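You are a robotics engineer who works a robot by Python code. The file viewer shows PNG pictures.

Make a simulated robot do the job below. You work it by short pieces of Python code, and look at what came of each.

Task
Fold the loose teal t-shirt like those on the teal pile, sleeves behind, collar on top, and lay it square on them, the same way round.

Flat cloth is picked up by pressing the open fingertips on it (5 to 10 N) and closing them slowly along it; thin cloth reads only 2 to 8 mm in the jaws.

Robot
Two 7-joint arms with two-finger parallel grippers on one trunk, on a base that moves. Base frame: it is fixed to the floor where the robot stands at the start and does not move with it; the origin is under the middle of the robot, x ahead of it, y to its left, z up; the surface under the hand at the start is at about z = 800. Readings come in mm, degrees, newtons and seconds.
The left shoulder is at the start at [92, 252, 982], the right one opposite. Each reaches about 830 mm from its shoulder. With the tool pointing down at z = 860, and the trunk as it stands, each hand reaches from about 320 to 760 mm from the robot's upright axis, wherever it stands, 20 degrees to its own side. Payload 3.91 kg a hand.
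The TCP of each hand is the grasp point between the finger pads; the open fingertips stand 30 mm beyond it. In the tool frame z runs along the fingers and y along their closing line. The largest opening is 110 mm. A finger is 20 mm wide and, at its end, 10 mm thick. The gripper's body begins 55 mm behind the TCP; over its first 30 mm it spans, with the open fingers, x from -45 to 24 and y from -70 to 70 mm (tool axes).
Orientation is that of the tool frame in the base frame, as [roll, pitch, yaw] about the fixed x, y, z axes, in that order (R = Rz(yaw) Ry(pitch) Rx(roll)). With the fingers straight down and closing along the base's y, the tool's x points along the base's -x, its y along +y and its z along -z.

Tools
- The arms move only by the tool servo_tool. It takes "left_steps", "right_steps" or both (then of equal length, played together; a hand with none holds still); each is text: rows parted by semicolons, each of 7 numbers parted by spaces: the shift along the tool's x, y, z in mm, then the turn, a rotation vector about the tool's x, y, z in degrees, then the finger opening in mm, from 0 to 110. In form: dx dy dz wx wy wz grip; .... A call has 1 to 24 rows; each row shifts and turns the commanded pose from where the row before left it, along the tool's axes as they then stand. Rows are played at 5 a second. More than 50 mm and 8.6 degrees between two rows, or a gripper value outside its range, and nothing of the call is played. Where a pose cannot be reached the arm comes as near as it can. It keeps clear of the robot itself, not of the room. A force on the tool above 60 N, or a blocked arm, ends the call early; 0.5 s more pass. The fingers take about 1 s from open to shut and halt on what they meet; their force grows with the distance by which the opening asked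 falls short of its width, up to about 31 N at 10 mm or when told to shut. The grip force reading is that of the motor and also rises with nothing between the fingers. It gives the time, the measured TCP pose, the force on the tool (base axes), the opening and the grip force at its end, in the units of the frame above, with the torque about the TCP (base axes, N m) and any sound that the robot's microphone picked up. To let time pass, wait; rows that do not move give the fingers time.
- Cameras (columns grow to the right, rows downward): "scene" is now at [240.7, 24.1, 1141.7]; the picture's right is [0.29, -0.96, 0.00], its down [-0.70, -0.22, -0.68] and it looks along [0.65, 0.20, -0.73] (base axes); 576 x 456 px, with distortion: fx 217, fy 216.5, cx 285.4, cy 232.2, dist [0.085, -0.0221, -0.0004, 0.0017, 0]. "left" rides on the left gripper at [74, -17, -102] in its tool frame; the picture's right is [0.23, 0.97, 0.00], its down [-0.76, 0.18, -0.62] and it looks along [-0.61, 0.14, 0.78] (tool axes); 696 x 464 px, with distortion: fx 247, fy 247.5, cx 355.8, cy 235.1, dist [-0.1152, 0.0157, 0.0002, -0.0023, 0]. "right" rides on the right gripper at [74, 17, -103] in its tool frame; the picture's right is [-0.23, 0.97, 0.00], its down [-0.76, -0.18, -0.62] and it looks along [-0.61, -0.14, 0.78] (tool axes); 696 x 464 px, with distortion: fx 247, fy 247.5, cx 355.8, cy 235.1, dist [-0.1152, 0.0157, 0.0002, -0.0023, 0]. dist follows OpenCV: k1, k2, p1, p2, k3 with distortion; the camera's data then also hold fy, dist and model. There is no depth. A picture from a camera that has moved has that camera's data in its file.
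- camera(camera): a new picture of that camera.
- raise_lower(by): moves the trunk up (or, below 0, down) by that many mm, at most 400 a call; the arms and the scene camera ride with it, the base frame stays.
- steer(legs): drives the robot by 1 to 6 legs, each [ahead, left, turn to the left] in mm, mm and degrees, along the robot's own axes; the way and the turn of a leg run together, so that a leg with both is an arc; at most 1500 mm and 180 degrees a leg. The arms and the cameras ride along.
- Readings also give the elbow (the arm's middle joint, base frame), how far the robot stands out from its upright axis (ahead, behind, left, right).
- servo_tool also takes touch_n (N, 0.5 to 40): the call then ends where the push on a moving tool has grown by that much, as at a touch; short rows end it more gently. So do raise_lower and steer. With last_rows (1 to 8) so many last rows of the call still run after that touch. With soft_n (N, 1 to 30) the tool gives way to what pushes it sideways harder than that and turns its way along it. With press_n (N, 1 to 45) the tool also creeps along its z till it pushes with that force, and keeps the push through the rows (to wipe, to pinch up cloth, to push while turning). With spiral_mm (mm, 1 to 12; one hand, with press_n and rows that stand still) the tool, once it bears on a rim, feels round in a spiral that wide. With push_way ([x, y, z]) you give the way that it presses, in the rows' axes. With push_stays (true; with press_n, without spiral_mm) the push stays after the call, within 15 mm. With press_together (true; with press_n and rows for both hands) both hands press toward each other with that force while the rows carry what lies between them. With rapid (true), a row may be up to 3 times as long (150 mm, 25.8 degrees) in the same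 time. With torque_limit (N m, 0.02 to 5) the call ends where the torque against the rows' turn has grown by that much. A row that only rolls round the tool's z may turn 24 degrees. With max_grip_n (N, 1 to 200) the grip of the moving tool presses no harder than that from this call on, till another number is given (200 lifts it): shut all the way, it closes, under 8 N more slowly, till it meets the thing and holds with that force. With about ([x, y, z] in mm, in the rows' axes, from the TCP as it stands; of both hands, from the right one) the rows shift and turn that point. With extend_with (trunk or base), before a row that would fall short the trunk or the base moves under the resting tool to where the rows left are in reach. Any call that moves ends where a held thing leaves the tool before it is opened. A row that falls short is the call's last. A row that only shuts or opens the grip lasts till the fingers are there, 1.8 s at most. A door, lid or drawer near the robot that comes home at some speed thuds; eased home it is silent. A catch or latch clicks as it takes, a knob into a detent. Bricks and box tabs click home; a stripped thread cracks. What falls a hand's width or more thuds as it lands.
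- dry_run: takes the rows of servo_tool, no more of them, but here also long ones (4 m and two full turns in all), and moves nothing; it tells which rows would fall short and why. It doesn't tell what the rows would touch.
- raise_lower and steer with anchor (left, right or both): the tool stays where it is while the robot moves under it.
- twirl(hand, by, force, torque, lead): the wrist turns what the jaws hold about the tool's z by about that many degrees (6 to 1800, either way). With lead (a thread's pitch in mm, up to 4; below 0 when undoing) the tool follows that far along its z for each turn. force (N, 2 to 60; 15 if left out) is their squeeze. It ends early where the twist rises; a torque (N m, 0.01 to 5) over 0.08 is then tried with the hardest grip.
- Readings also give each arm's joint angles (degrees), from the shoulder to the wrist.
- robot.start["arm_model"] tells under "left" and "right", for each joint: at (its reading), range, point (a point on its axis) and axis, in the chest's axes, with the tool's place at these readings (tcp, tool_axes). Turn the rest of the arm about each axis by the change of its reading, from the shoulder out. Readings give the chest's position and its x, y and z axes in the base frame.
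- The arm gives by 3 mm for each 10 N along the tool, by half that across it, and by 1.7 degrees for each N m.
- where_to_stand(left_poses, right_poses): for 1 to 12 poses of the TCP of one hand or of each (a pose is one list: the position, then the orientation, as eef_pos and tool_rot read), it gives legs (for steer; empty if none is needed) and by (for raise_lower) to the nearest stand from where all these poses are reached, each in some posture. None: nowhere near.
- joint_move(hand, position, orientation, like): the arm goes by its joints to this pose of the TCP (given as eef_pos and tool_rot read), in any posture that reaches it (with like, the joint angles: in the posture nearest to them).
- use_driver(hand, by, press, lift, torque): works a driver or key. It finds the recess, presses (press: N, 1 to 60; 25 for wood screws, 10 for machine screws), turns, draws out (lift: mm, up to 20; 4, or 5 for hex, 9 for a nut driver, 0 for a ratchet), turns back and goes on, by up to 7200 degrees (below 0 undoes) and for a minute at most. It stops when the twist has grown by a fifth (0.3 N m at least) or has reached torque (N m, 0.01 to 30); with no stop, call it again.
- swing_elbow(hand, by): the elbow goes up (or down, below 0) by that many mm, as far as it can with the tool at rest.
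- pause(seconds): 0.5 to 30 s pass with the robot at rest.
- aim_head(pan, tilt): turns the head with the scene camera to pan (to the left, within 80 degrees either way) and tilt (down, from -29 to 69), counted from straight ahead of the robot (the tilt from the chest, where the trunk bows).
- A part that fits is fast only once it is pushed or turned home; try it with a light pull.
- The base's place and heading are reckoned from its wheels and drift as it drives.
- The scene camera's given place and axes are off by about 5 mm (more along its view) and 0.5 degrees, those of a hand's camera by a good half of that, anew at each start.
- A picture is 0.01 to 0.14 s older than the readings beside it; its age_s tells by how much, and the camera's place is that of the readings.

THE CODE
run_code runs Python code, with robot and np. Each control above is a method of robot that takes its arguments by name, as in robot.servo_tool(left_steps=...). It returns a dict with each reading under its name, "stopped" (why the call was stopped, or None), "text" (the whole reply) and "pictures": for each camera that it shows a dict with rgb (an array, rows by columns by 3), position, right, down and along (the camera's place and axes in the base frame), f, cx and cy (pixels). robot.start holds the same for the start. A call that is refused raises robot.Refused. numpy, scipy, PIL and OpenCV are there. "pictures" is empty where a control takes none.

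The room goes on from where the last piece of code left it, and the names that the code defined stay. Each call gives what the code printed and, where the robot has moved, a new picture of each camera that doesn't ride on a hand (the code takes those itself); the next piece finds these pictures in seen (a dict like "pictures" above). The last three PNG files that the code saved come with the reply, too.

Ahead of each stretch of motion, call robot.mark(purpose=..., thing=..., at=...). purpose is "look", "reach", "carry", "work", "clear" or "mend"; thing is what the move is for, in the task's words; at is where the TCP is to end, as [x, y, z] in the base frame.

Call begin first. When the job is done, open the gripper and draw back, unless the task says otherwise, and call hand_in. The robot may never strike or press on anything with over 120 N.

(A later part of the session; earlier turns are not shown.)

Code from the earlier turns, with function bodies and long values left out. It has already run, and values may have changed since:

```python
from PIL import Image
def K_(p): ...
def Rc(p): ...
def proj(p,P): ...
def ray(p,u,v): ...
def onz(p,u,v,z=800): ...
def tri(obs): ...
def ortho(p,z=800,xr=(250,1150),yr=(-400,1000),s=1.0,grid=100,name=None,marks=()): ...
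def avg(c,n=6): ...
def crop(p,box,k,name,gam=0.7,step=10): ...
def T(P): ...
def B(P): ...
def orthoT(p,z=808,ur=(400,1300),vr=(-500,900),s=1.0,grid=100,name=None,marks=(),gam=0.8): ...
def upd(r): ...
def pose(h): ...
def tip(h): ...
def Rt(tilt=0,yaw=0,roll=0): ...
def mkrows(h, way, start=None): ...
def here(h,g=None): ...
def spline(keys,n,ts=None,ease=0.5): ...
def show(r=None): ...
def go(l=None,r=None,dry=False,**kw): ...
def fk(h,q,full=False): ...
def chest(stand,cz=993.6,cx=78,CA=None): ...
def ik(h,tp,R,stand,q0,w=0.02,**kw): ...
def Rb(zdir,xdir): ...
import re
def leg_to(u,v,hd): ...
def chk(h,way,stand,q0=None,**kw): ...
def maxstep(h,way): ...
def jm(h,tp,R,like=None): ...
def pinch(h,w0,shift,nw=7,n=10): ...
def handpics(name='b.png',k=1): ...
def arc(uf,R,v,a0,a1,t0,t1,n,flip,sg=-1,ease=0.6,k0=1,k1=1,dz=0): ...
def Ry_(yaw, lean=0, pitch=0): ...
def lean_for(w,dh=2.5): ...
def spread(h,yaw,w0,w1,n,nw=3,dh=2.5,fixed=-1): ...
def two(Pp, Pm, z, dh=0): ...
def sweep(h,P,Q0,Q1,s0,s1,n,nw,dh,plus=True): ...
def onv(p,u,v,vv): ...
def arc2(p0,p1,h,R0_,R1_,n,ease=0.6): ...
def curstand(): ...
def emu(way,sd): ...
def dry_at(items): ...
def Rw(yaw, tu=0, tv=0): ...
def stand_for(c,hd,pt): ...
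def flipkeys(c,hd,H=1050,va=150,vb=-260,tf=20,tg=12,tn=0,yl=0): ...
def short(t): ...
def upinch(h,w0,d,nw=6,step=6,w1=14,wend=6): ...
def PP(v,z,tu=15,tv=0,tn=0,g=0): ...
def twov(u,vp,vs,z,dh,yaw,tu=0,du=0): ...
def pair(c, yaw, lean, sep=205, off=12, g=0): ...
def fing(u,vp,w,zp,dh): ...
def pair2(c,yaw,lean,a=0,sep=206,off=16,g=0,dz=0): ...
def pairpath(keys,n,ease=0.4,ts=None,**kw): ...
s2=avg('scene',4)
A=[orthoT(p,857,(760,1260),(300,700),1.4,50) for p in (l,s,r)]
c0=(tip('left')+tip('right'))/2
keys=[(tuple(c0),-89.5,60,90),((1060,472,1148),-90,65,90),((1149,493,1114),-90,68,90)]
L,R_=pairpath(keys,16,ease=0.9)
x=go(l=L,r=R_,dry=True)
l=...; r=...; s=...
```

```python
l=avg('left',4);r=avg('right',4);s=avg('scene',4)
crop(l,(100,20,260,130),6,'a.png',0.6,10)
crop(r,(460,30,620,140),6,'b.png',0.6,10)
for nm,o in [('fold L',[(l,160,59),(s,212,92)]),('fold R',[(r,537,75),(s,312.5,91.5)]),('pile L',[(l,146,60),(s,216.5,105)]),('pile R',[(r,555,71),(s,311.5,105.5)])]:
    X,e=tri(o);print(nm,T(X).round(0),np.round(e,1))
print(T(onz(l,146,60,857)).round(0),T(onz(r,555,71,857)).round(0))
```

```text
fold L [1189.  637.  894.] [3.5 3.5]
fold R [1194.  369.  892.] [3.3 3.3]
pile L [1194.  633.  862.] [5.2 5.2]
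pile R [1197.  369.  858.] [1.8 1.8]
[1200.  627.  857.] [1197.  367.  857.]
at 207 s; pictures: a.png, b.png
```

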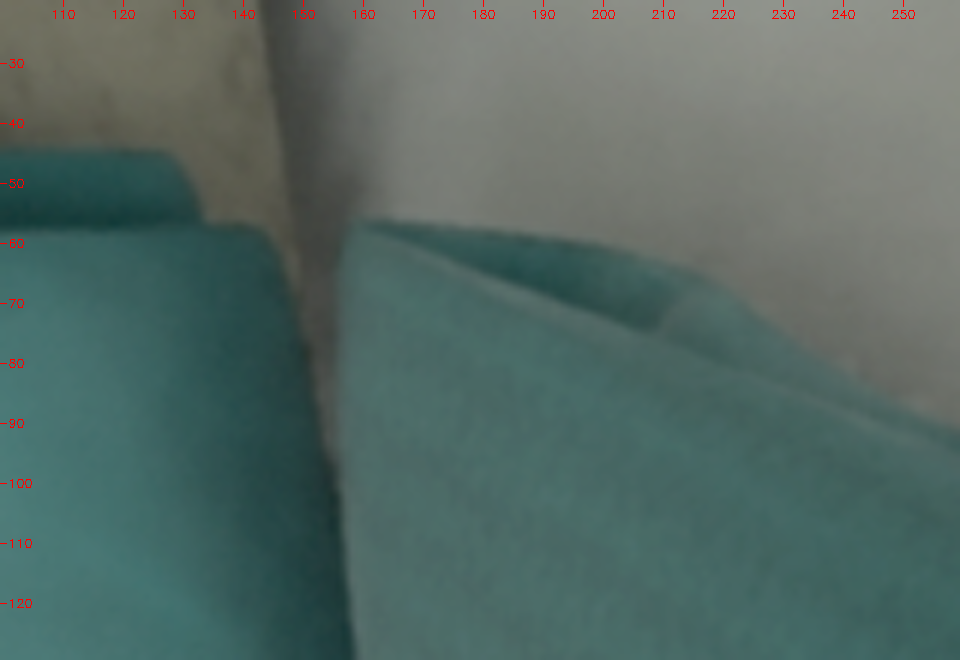

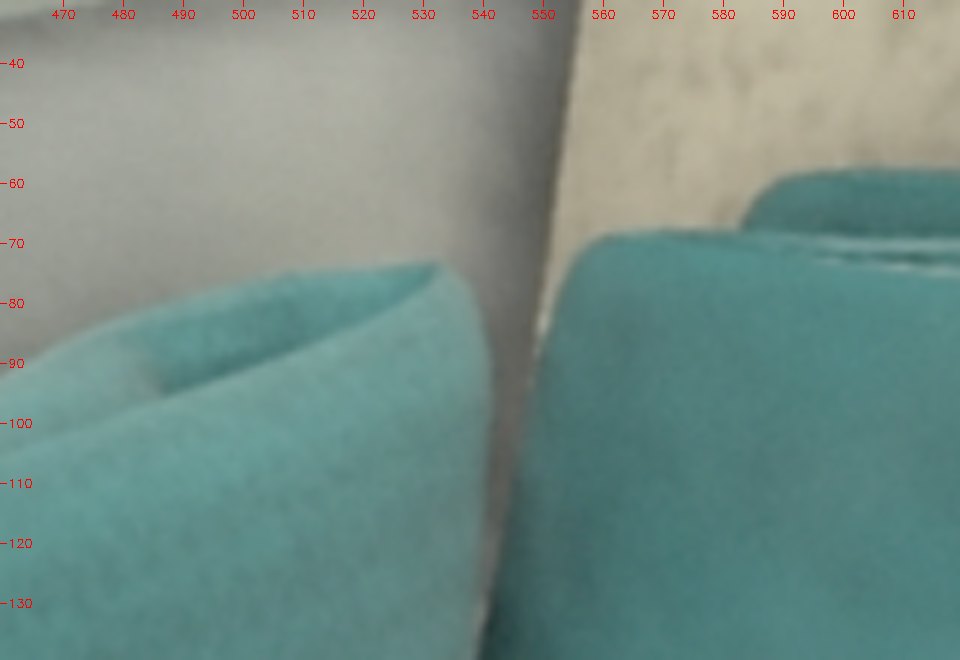

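```python
keys=[((1149,493,1114),-90,68,90),((1148,492,1091),-90,67,90),((1140,492,1074),-90,66,90),((1117,492,1050),-90,62,85),((1076,492,1017),-90,53,72),((1024,492,975),-90,40,52)]
L,R_=pairpath(keys,18,ease=0.5)
x=go(l=L,r=R_,dry=True)
if 'short' not in x['text']:
    robot.mark(purpose='carry',thing='loose teal t-shirt',at=B((916,595,900)).tolist())
    go(l=L,r=R_)
    l,r=handpics()
    s=avg('scene',3); crop(s,(170,20,350,220),5,'a.png',0.6,10)
```

```text
every row is in reach
stopped: None | t 214.5
left tip [1019.4  594.8  981.7] z [0.64, -0.0, -0.77] w 8.8 gf 22.9 F [1.5 0.4 0.1] elb [ 680.2  808.4 1047. ] q [138.0, 25.7, -77.6, 77.2, 65.2, -83.4, -40.4]
right tip [1029.   389.   968.8] z [0.64, -0.0, -0.77] w 7.5 gf 16.3 F [-0.1  0.1  0. ] elb [ 706.9  157.2 1047.2] q [137.4, 10.2, -78.1, 66.1, -119.2, 84.2, 144.9]
base [288.8 435.7] 0.5 chest [362.8 435.7 992. ]
["left joints allow a turn about the tool's z of: [130.0, -260.0]", "right joints allow a turn about the tool's z of: [30.0, -320.0]"]
at 215 s; pictures: scene, b.png, a.png
```

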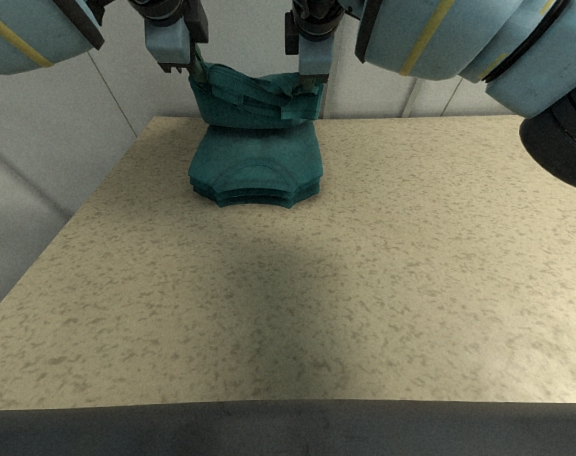

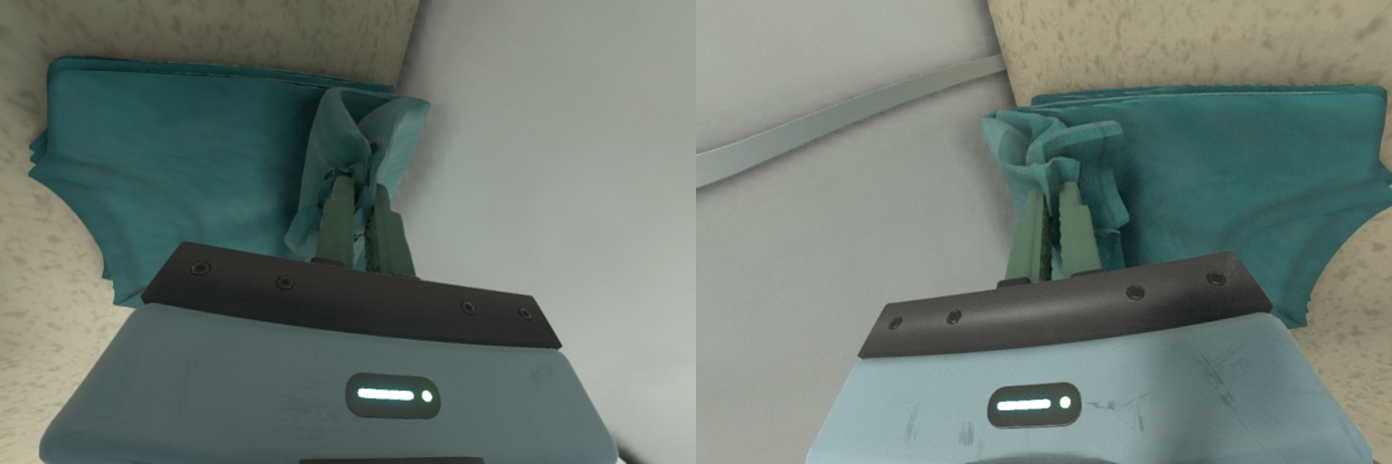

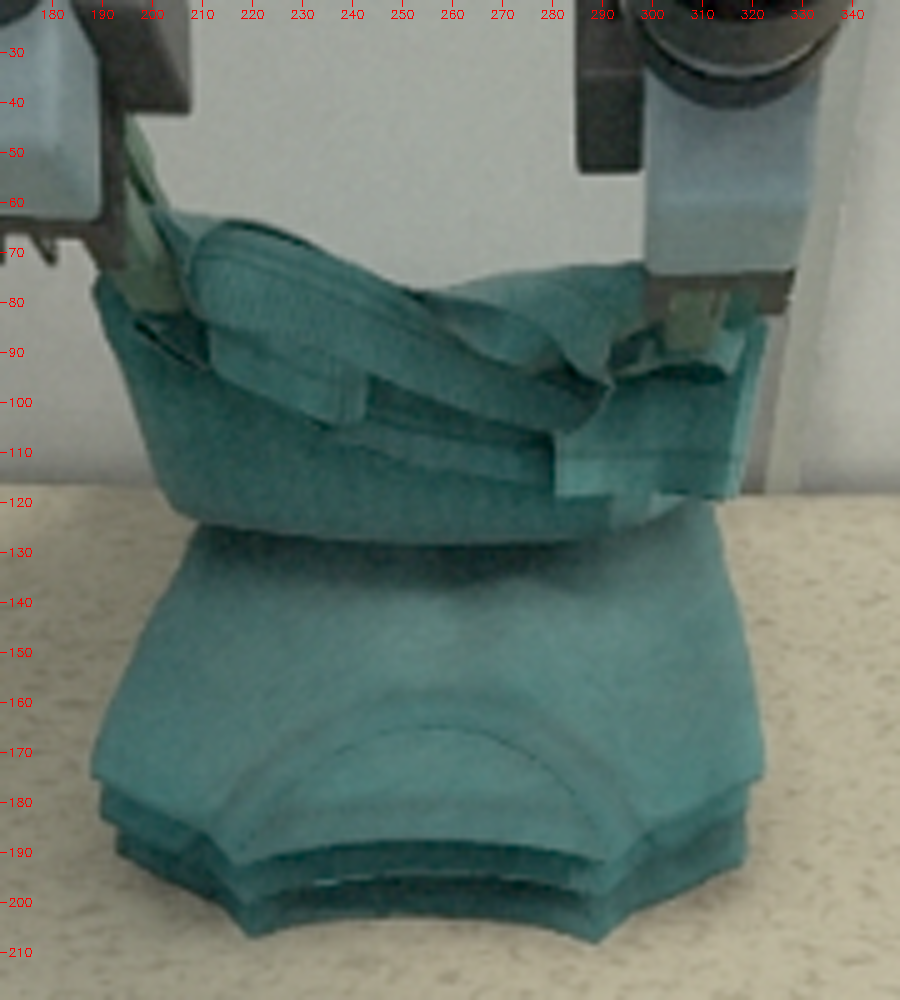

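```python
l=avg('left',4);r=avg('right',4);s=avg('scene',4)
crop(l,(270,60,450,270),5,'a.png',0.55,10)
crop(r,(270,70,450,280),5,'b.png',0.55,10)
A=[orthoT(p,866,(950,1260),(330,670),2,50) for p in (l,r)]
Image.fromarray(np.hstack(A)).save('c.png')
```

```text
at 219 s; pictures: a.png, b.png, c.png
```

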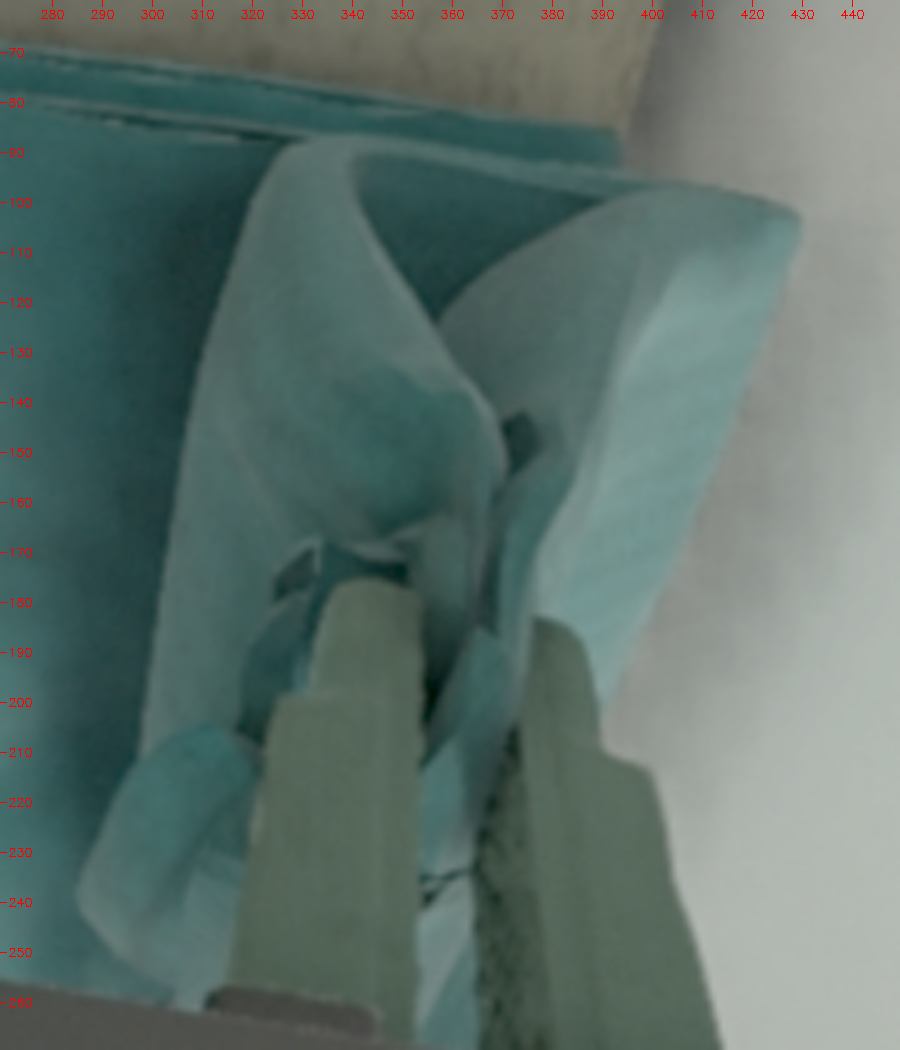

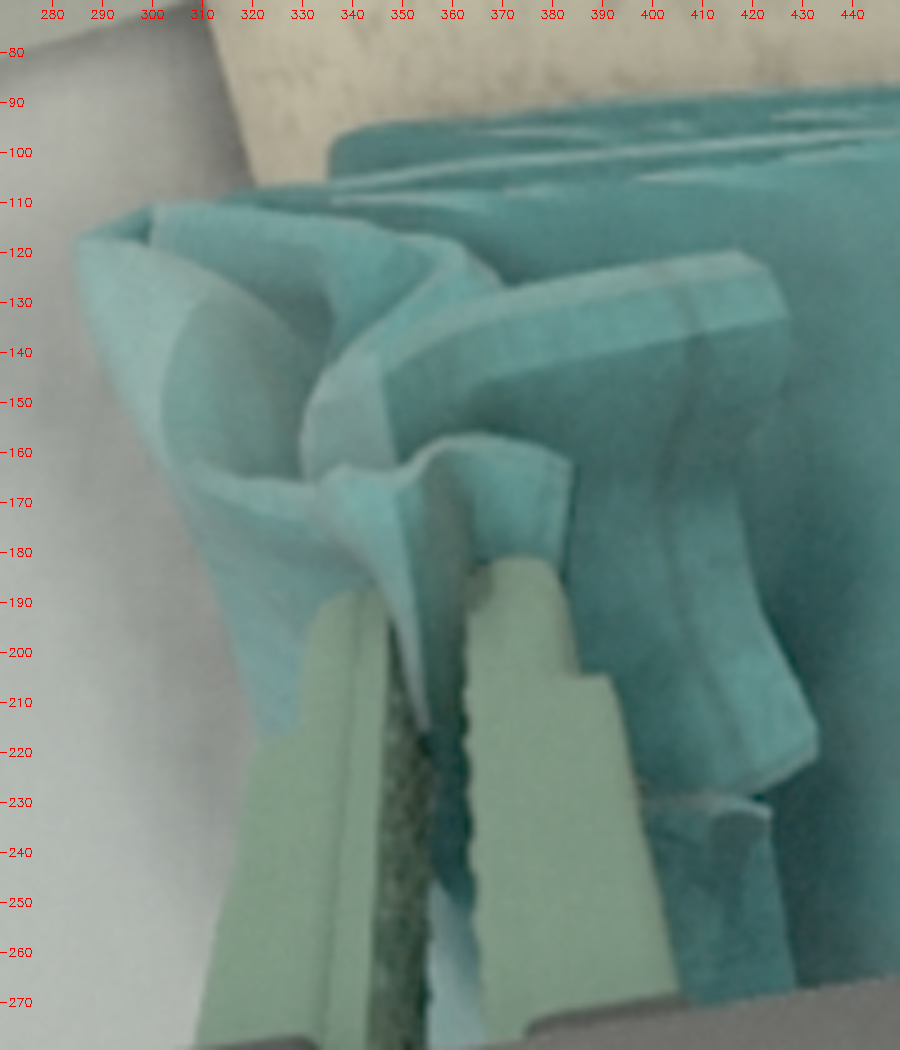

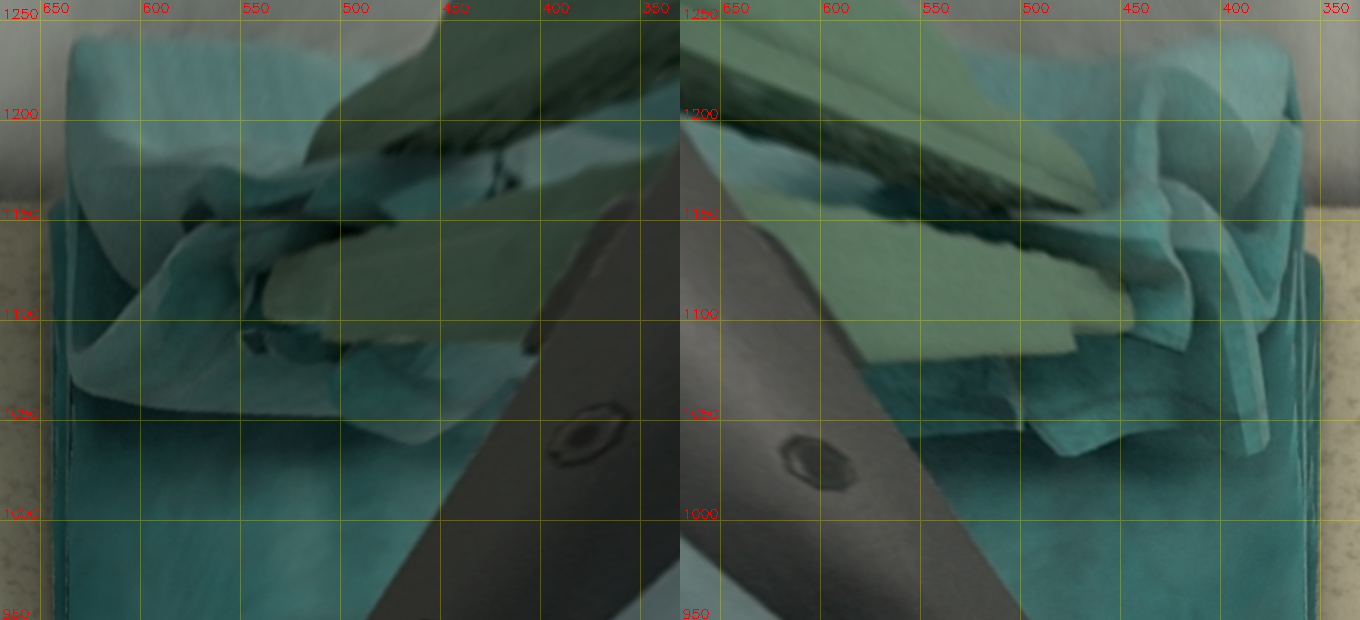

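```python
for nm,o in [('hem panel corner R',[(r,432.5,221),(s,280.5,119)]),('hem corner R',[(r,423,124),(s,317,118.5)]),('shoulder R',[(r,384,162),(s,314,94.5)]),('2nd corner',[(r,423,232),(s,280.5,107)]),('collar L',[(l,286,240),(s,212,80)])]:
    X,e=tri(o);print(nm,T(X).round(0),np.round(e,1))
print(T(l['position']),T(r['position']))
crop(s,(180,50,335,140),8,'a.png',0.5,10)
```

```text
hem panel corner R [1014.  451.  905.] [3. 3.]
hem corner R [1017.  371.  905.] [4.3 4.3]
shoulder R [1025.  381.  946.] [5. 5.]
2nd corner [1013.  449.  927.] [5.4 5.4]
collar L [976. 573. 983.] [5. 5.]
[ 920.6  668.9 1071.6] [ 930.2  316.2 1059.7]
at 219 s; pictures: a.png
```

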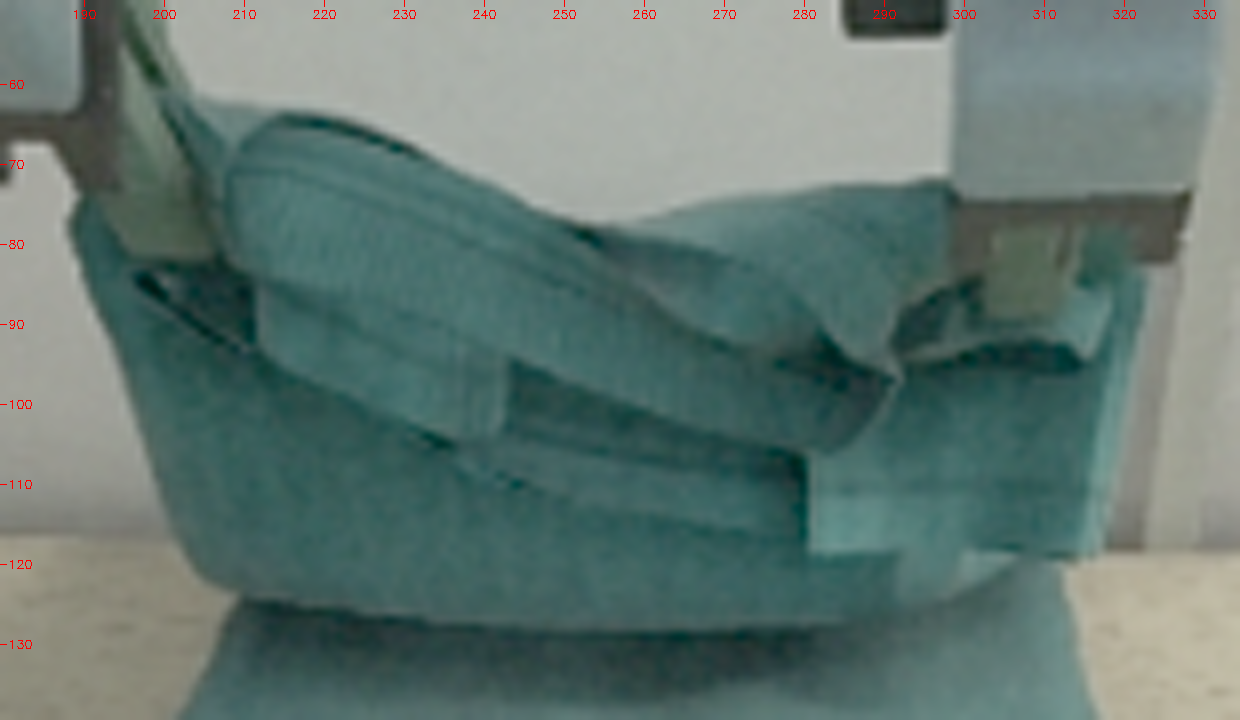

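```python
for ln in (0,-4,-8):
    P=[pair2(*k) for k in [((985,492,962),-90,20,35),((955,492,938),-90,ln,20),((940,492,912),-90,ln,10),((924,492,873),-90,ln,0)]]
    print(ln,re.sub(r'; (no clear|another|the last pose|it does|with extend)[^)]*\)',')',robot.dry_run(left_steps=mkrows('left',[p[0] for p in P]),right_steps=mkrows('right',[p[1] for p in P]))['text']))
```

```text
0 every row is in reach
-4 right hand would fall short: row 2 (row 2: the arm is stretched; short by 7.0 mm and 7.0 degrees)
-8 right hand would fall short: row 2, 3 (row 2: the arm would meet the robot's body; short by 11.0 mm and 12.0 degrees)
at 219 s; pictures: scene
```

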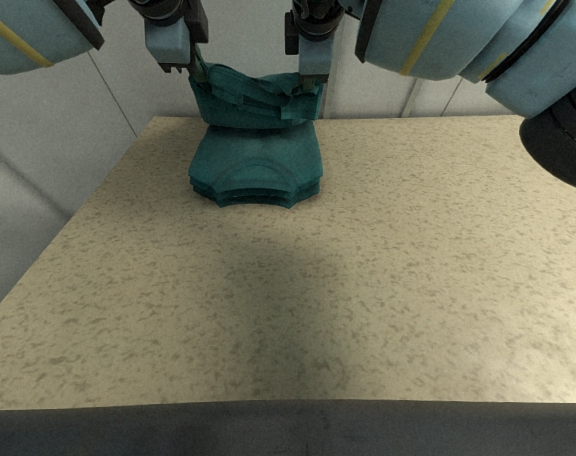

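```python
keys=[((1024,492,975),-90,40,52),((986,492,959),-90,20,35),((954,492,940),-90,3,15)]
L,R_=pairpath(keys,10,ease=0.4)
x=go(l=L,r=R_,dry=True)
if 'short' not in x['text']:
    robot.mark(purpose='carry',thing='loose teal t-shirt',at=B((916,595,900)).tolist())
    go(l=L,r=R_)
    l,r=handpics()
    s=avg('scene',4); crop(s,(170,70,350,220),6,'a.png',0.55,10)
    A=[orthoT(p,872,(820,1260),(330,670),2,50) for p in (l,r)]
    Image.fromarray(np.hstack(A)).save('c.png')
```

```text
every row is in reach
stopped: None | t 221.3
left tip [946.5 595.7 942.3] z [0.05, 0.01, -1.0] w 8.2 gf 20.7 F [ 1.1  0.4 -0.1] elb [ 695.5  755.7 1053.9] q [138.5, 16.2, -75.8, 55.4, 87.1, -108.5, -51.1]
right tip [962.1 388.8 938.4] z [0.05, 0.01, -1.0] w 6.8 gf 14.8 F [ 0.3  0.2 -0.6] elb [ 701.7  233.2 1060.1] q [139.2, -3.1, -72.7, 33.4, -98.8, 106.8, 126.9]
base [288.7 435.7] 0.5 chest [362.8 435.7 992. ]
["left joints allow a turn about the tool's z of: [120.0, -220.0]", "right joints allow a turn about the tool's z of: [40.0, -300.0]"]
at 222 s; pictures: scene, b.png, a.png, c.png
```

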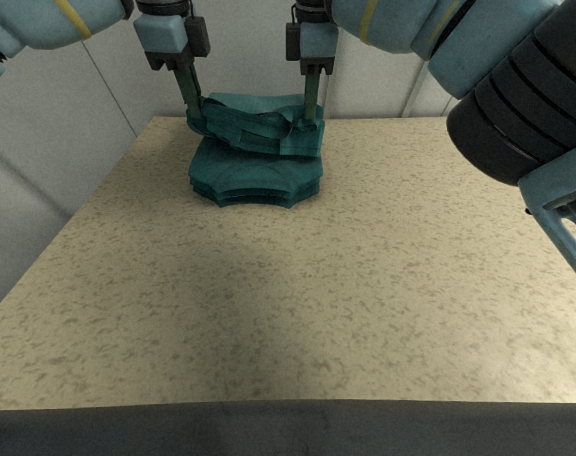

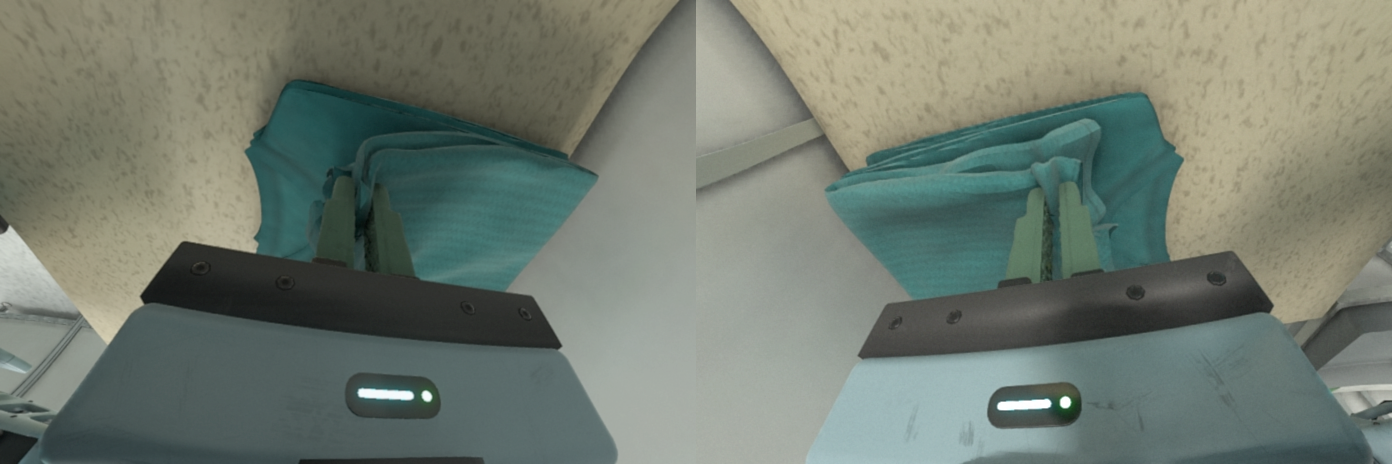

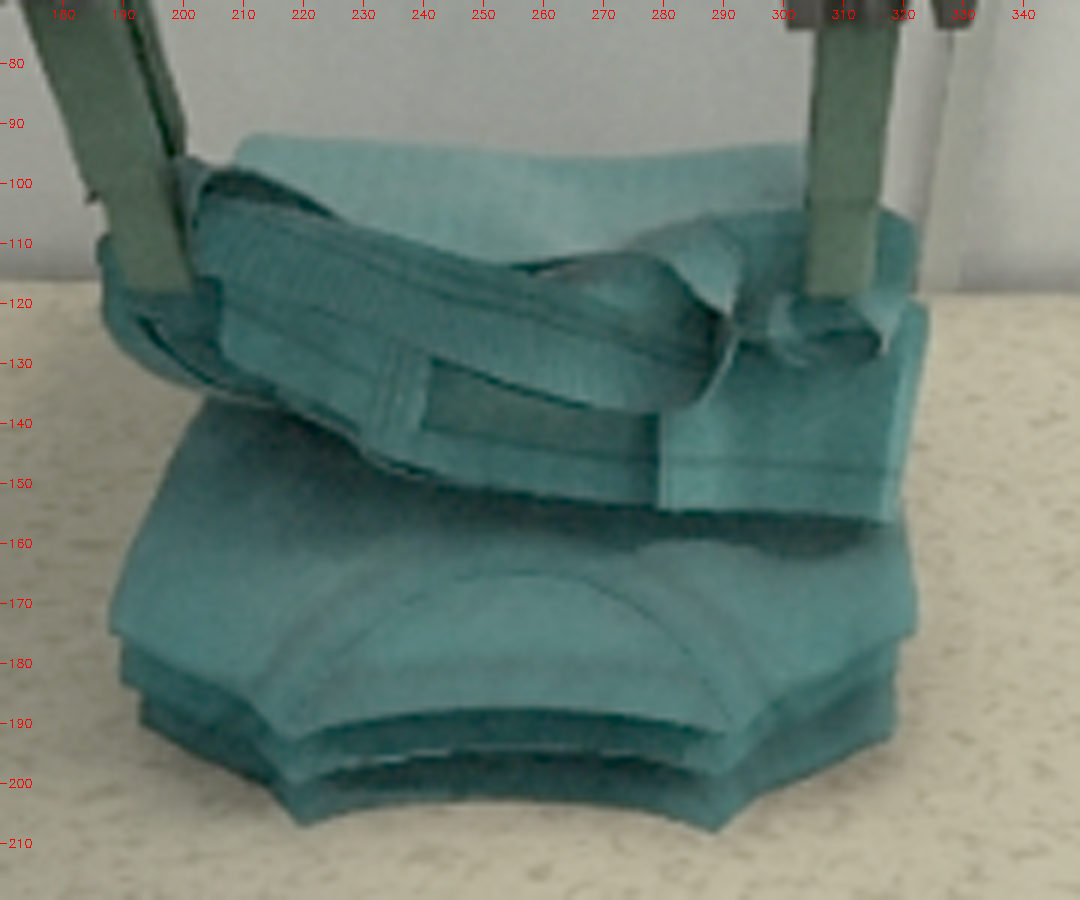

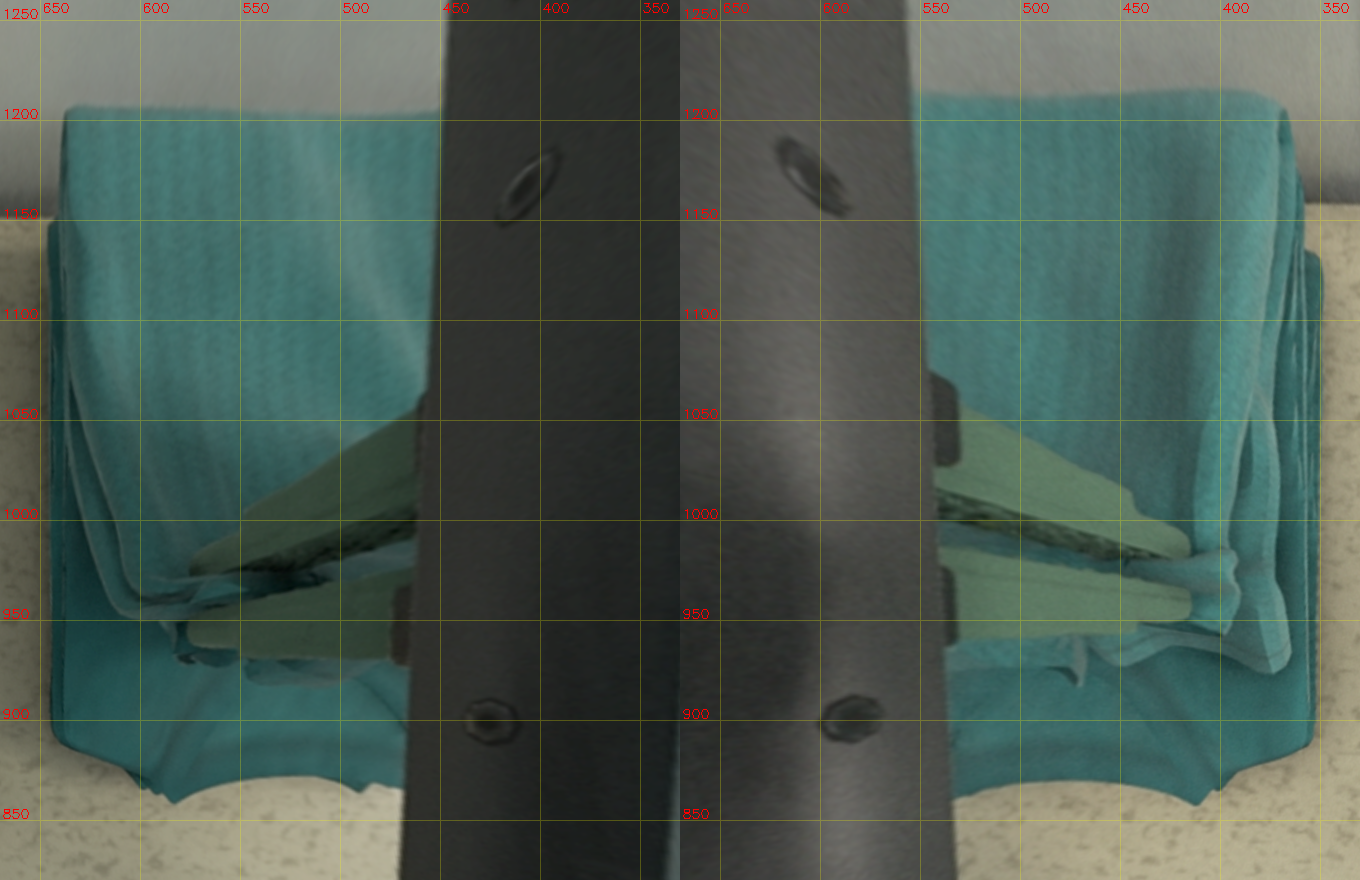

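```python
X,e=tri([(l,597,175),(s,209.5,93)]);print('fold L',T(X).round(0),e)
keys=[((954,492,940),-90,3,15),((950,492,924),-90,2,8),((958,492,913),-90,3,0),((968,492,901),-90,4,0),((968,492,889),-90,3,0),((957,492,882),-90,1,0),((941,492,880),-90,0,0),((928,492,879),-90,0,0)]
L,R_=pairpath(keys,18,ease=0.3,dz=3)
x=go(l=L,r=R_,dry=True)
if 'short' not in x['text']:
    robot.mark(purpose='carry',thing='loose teal t-shirt',at=B((920,595,907)).tolist())
    go(l=L,r=R_)
    l,r=handpics()
    s=avg('scene',4); crop(s,(170,70,350,220),6,'a.png',0.55,10)
    A=[orthoT(p,878,(820,1260),(330,670),2,50) for p in (l,r)]
    Image.fromarray(np.hstack(A)).save('c.png')
```

```text
fold L [1168.  641.  897.] [np.float64(0.6557185029329443), np.float64(0.6557185029331593)]
every row is in reach
stopped: None | t 229.1
left tip [919.9 594.4 878.6] z [0.01, -0.01, -1.0] w 8.2 gf 20.9 F [2.8 0.4 2.8] elb [ 692.9  788.8 1014. ] q [132.2, 22.1, -76.7, 68.7, 88.9, -105.5, -43.4]
right tip [937.  388.3 883.3] z [0.01, -0.0, -1.0] w 7.0 gf 15.3 F [3.7 0.2 5.5] elb [ 713.1  192.  1017. ] q [132.1, 4.1, -72.7, 51.2, -97.6, 106.6, 137.4]
base [288.8 435.7] 0.5 chest [363.1 435.9 990.1]
["left joints allow a turn about the tool's z of: [120.0, -210.0]", "right joints allow a turn about the tool's z of: [30.0, -310.0]"]
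at 230 s; pictures: scene, b.png, a.png, c.png
```

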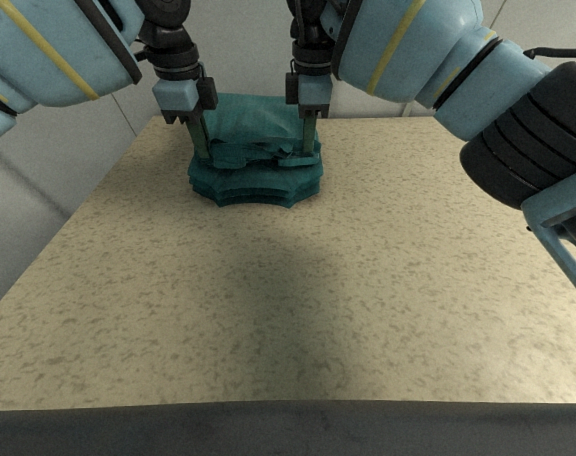

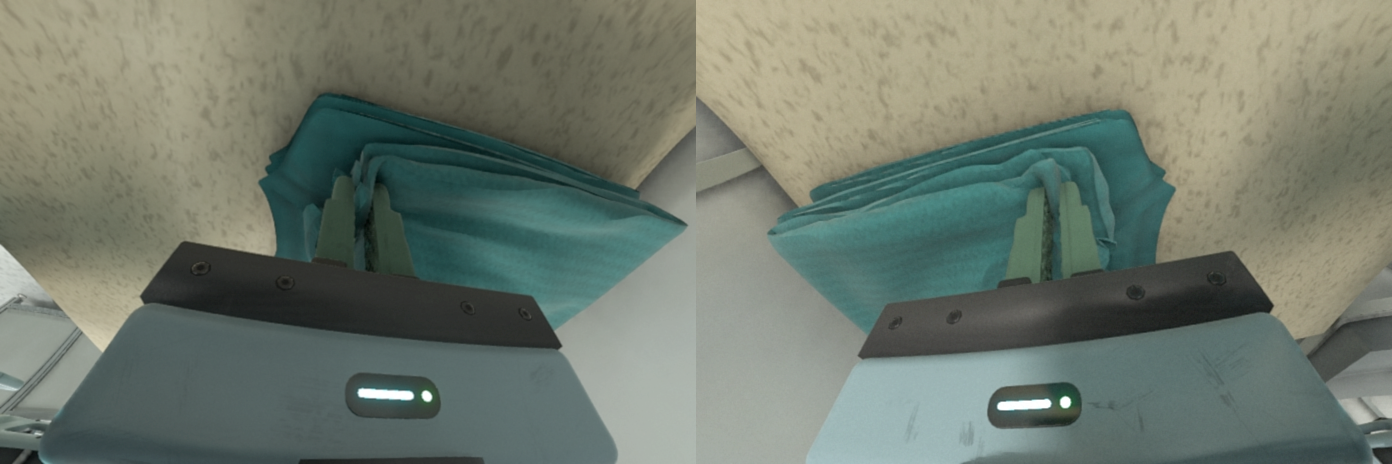

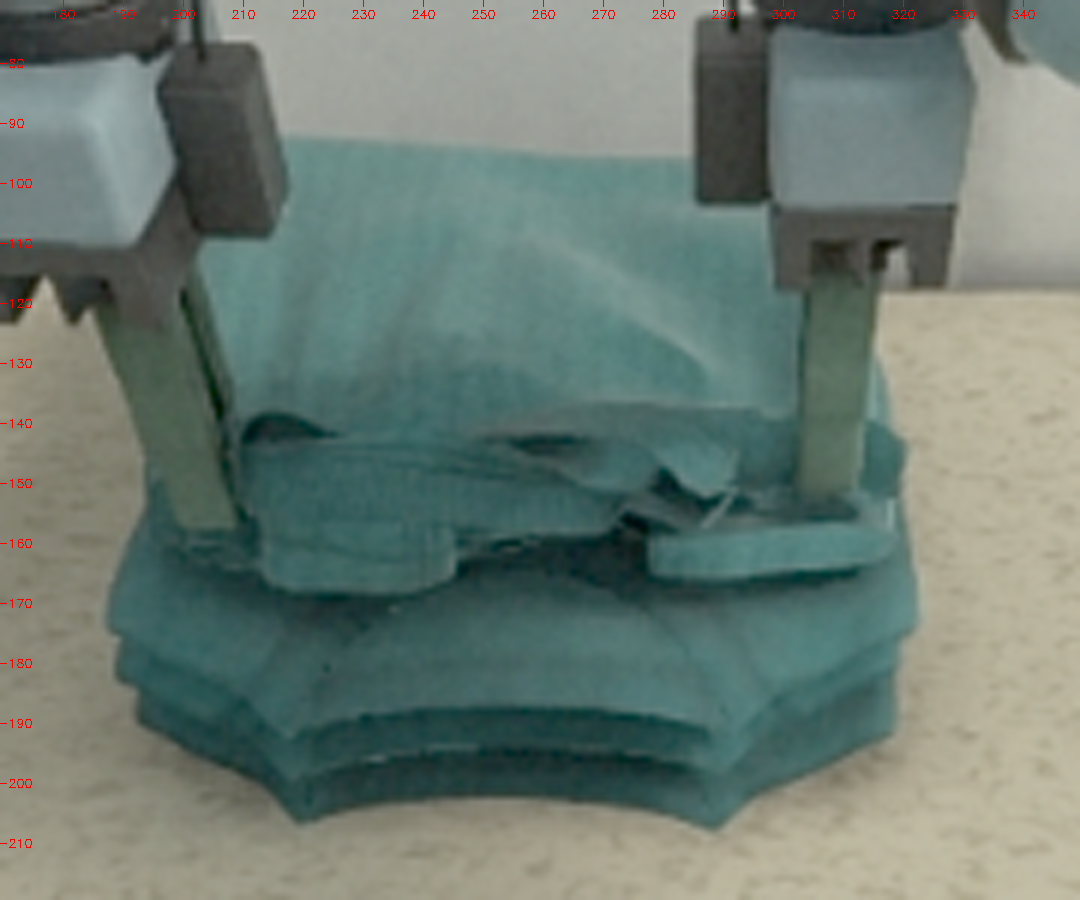

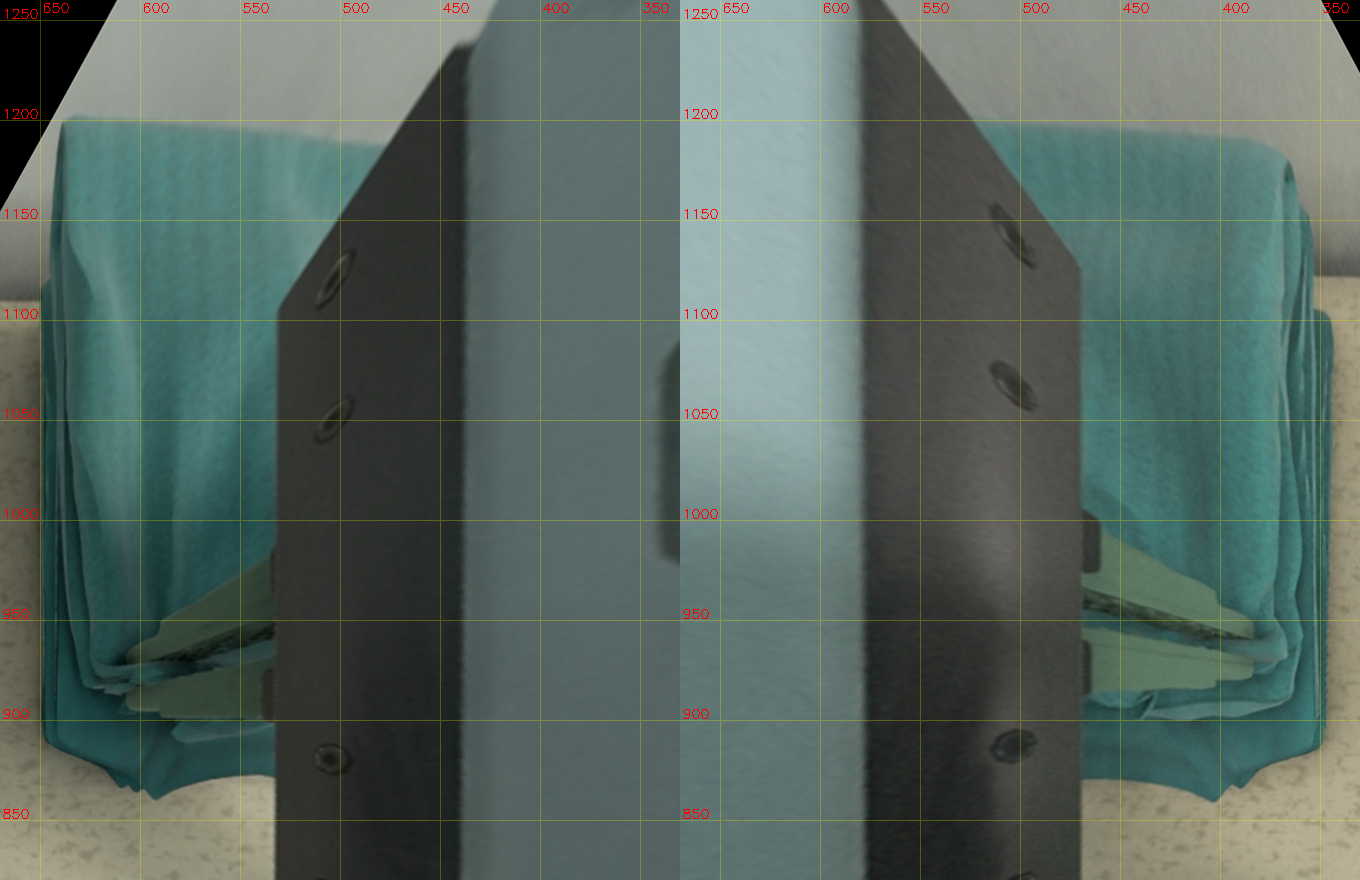

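```python
l=avg('left',5);r=avg('right',5);s=avg('scene',8)
crop(r,(300,120,450,280),6,'a.png',0.5,10)
crop(l,(270,120,420,280),6,'b.png',0.5,10)
crop(s,(185,125,330,195),9,'c.png',0.45,10)
```

```text
at 231 s; pictures: a.png, b.png, c.png
```

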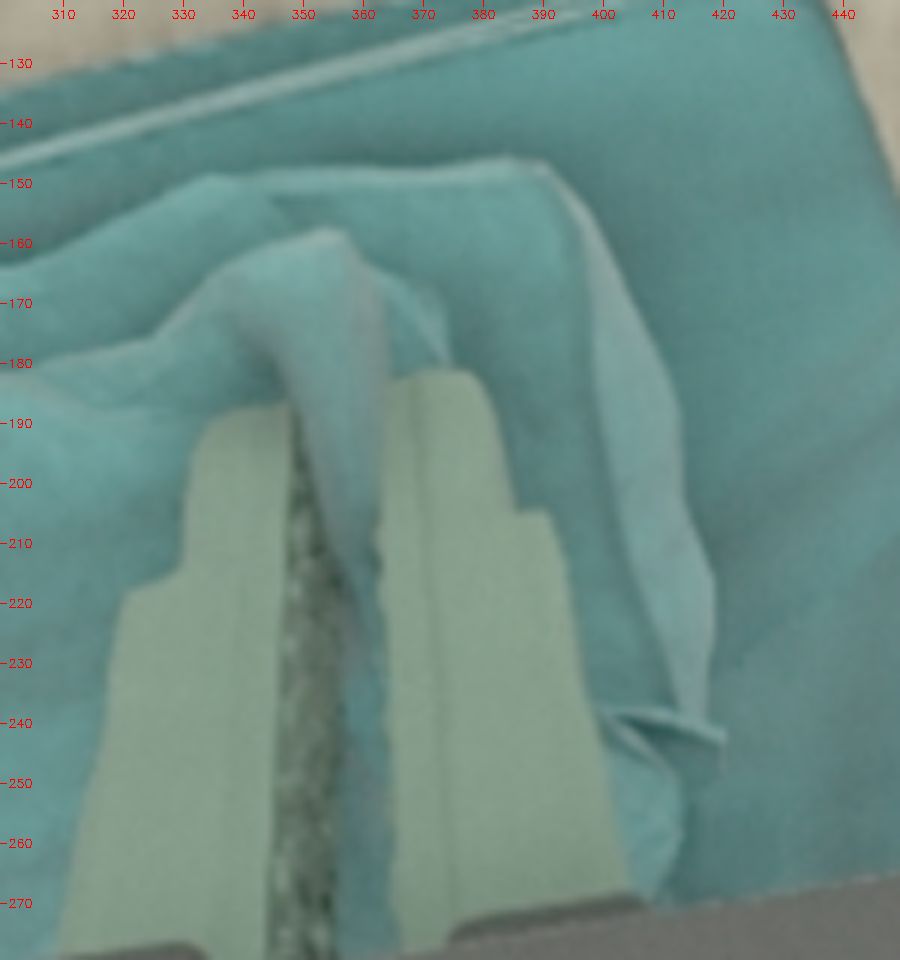

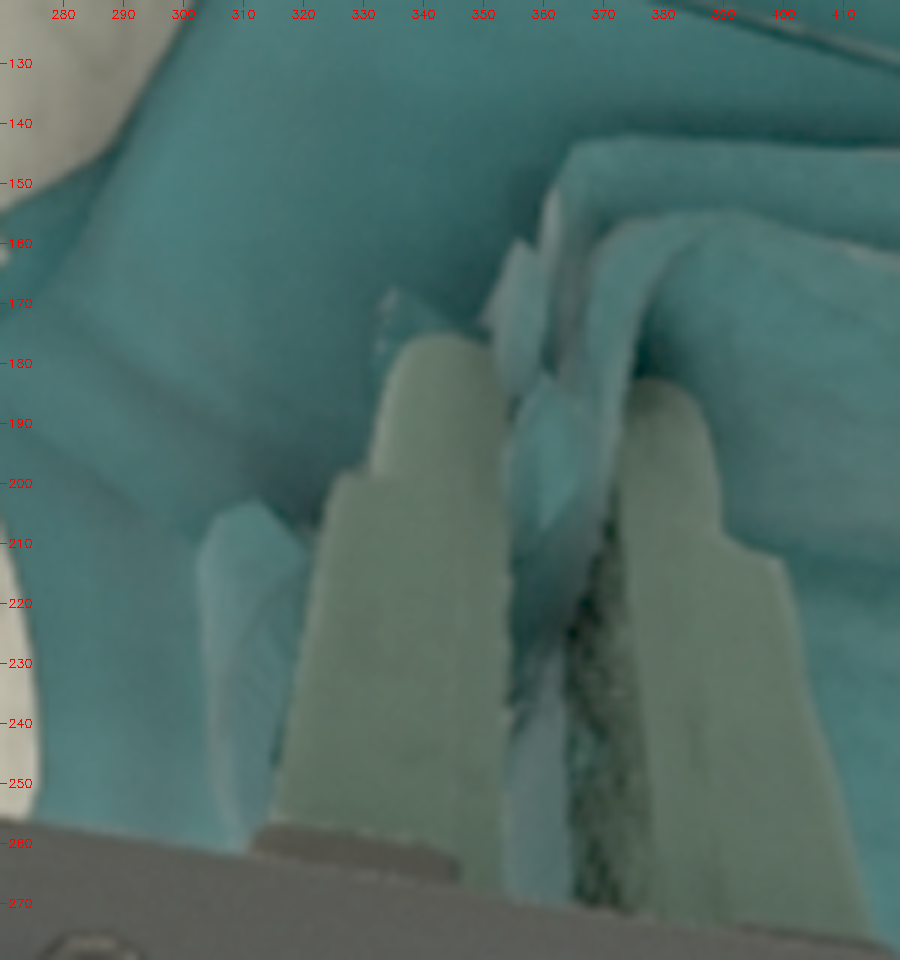

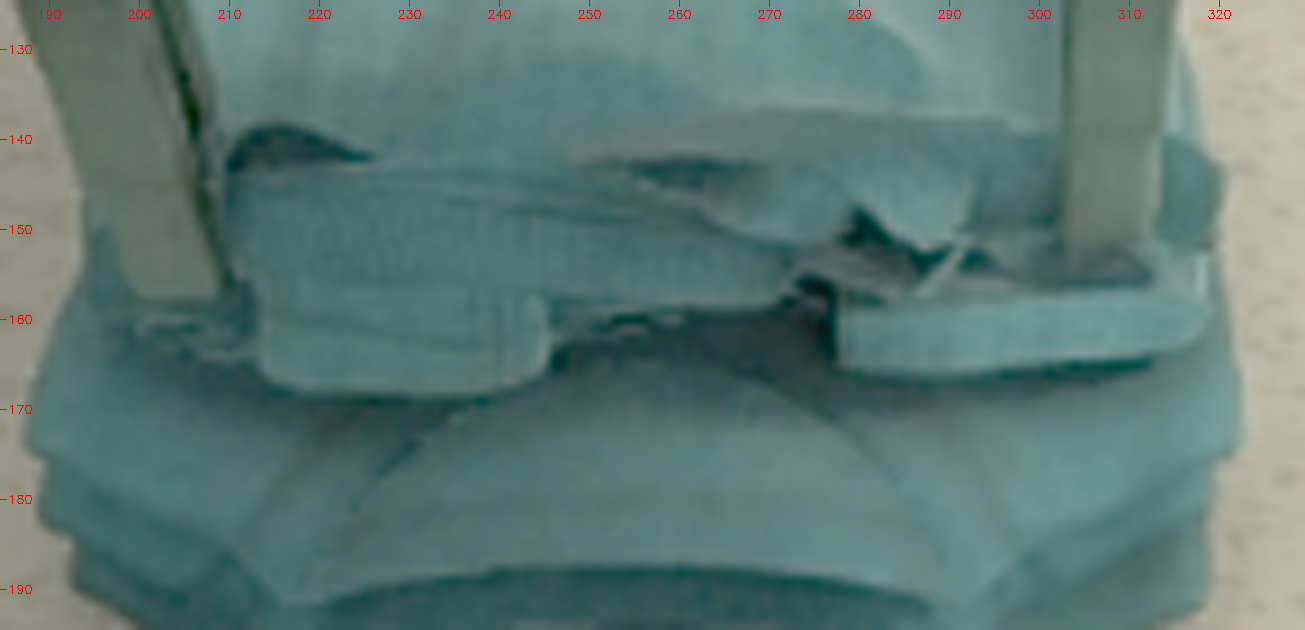

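```python
A=[orthoT(p,857,(770,960),(340,670),4,0) for p in (s2,s)]
Image.fromarray(np.vstack([((a/255.)**0.7*255).astype(np.uint8) for a in A])).save('a.png')
print(T(s2['position']),T(s['position']))
```

```text
[ 527.   437.3 1133. ] [ 527.3  437.3 1131. ]
at 231 s; pictures: a.png
```

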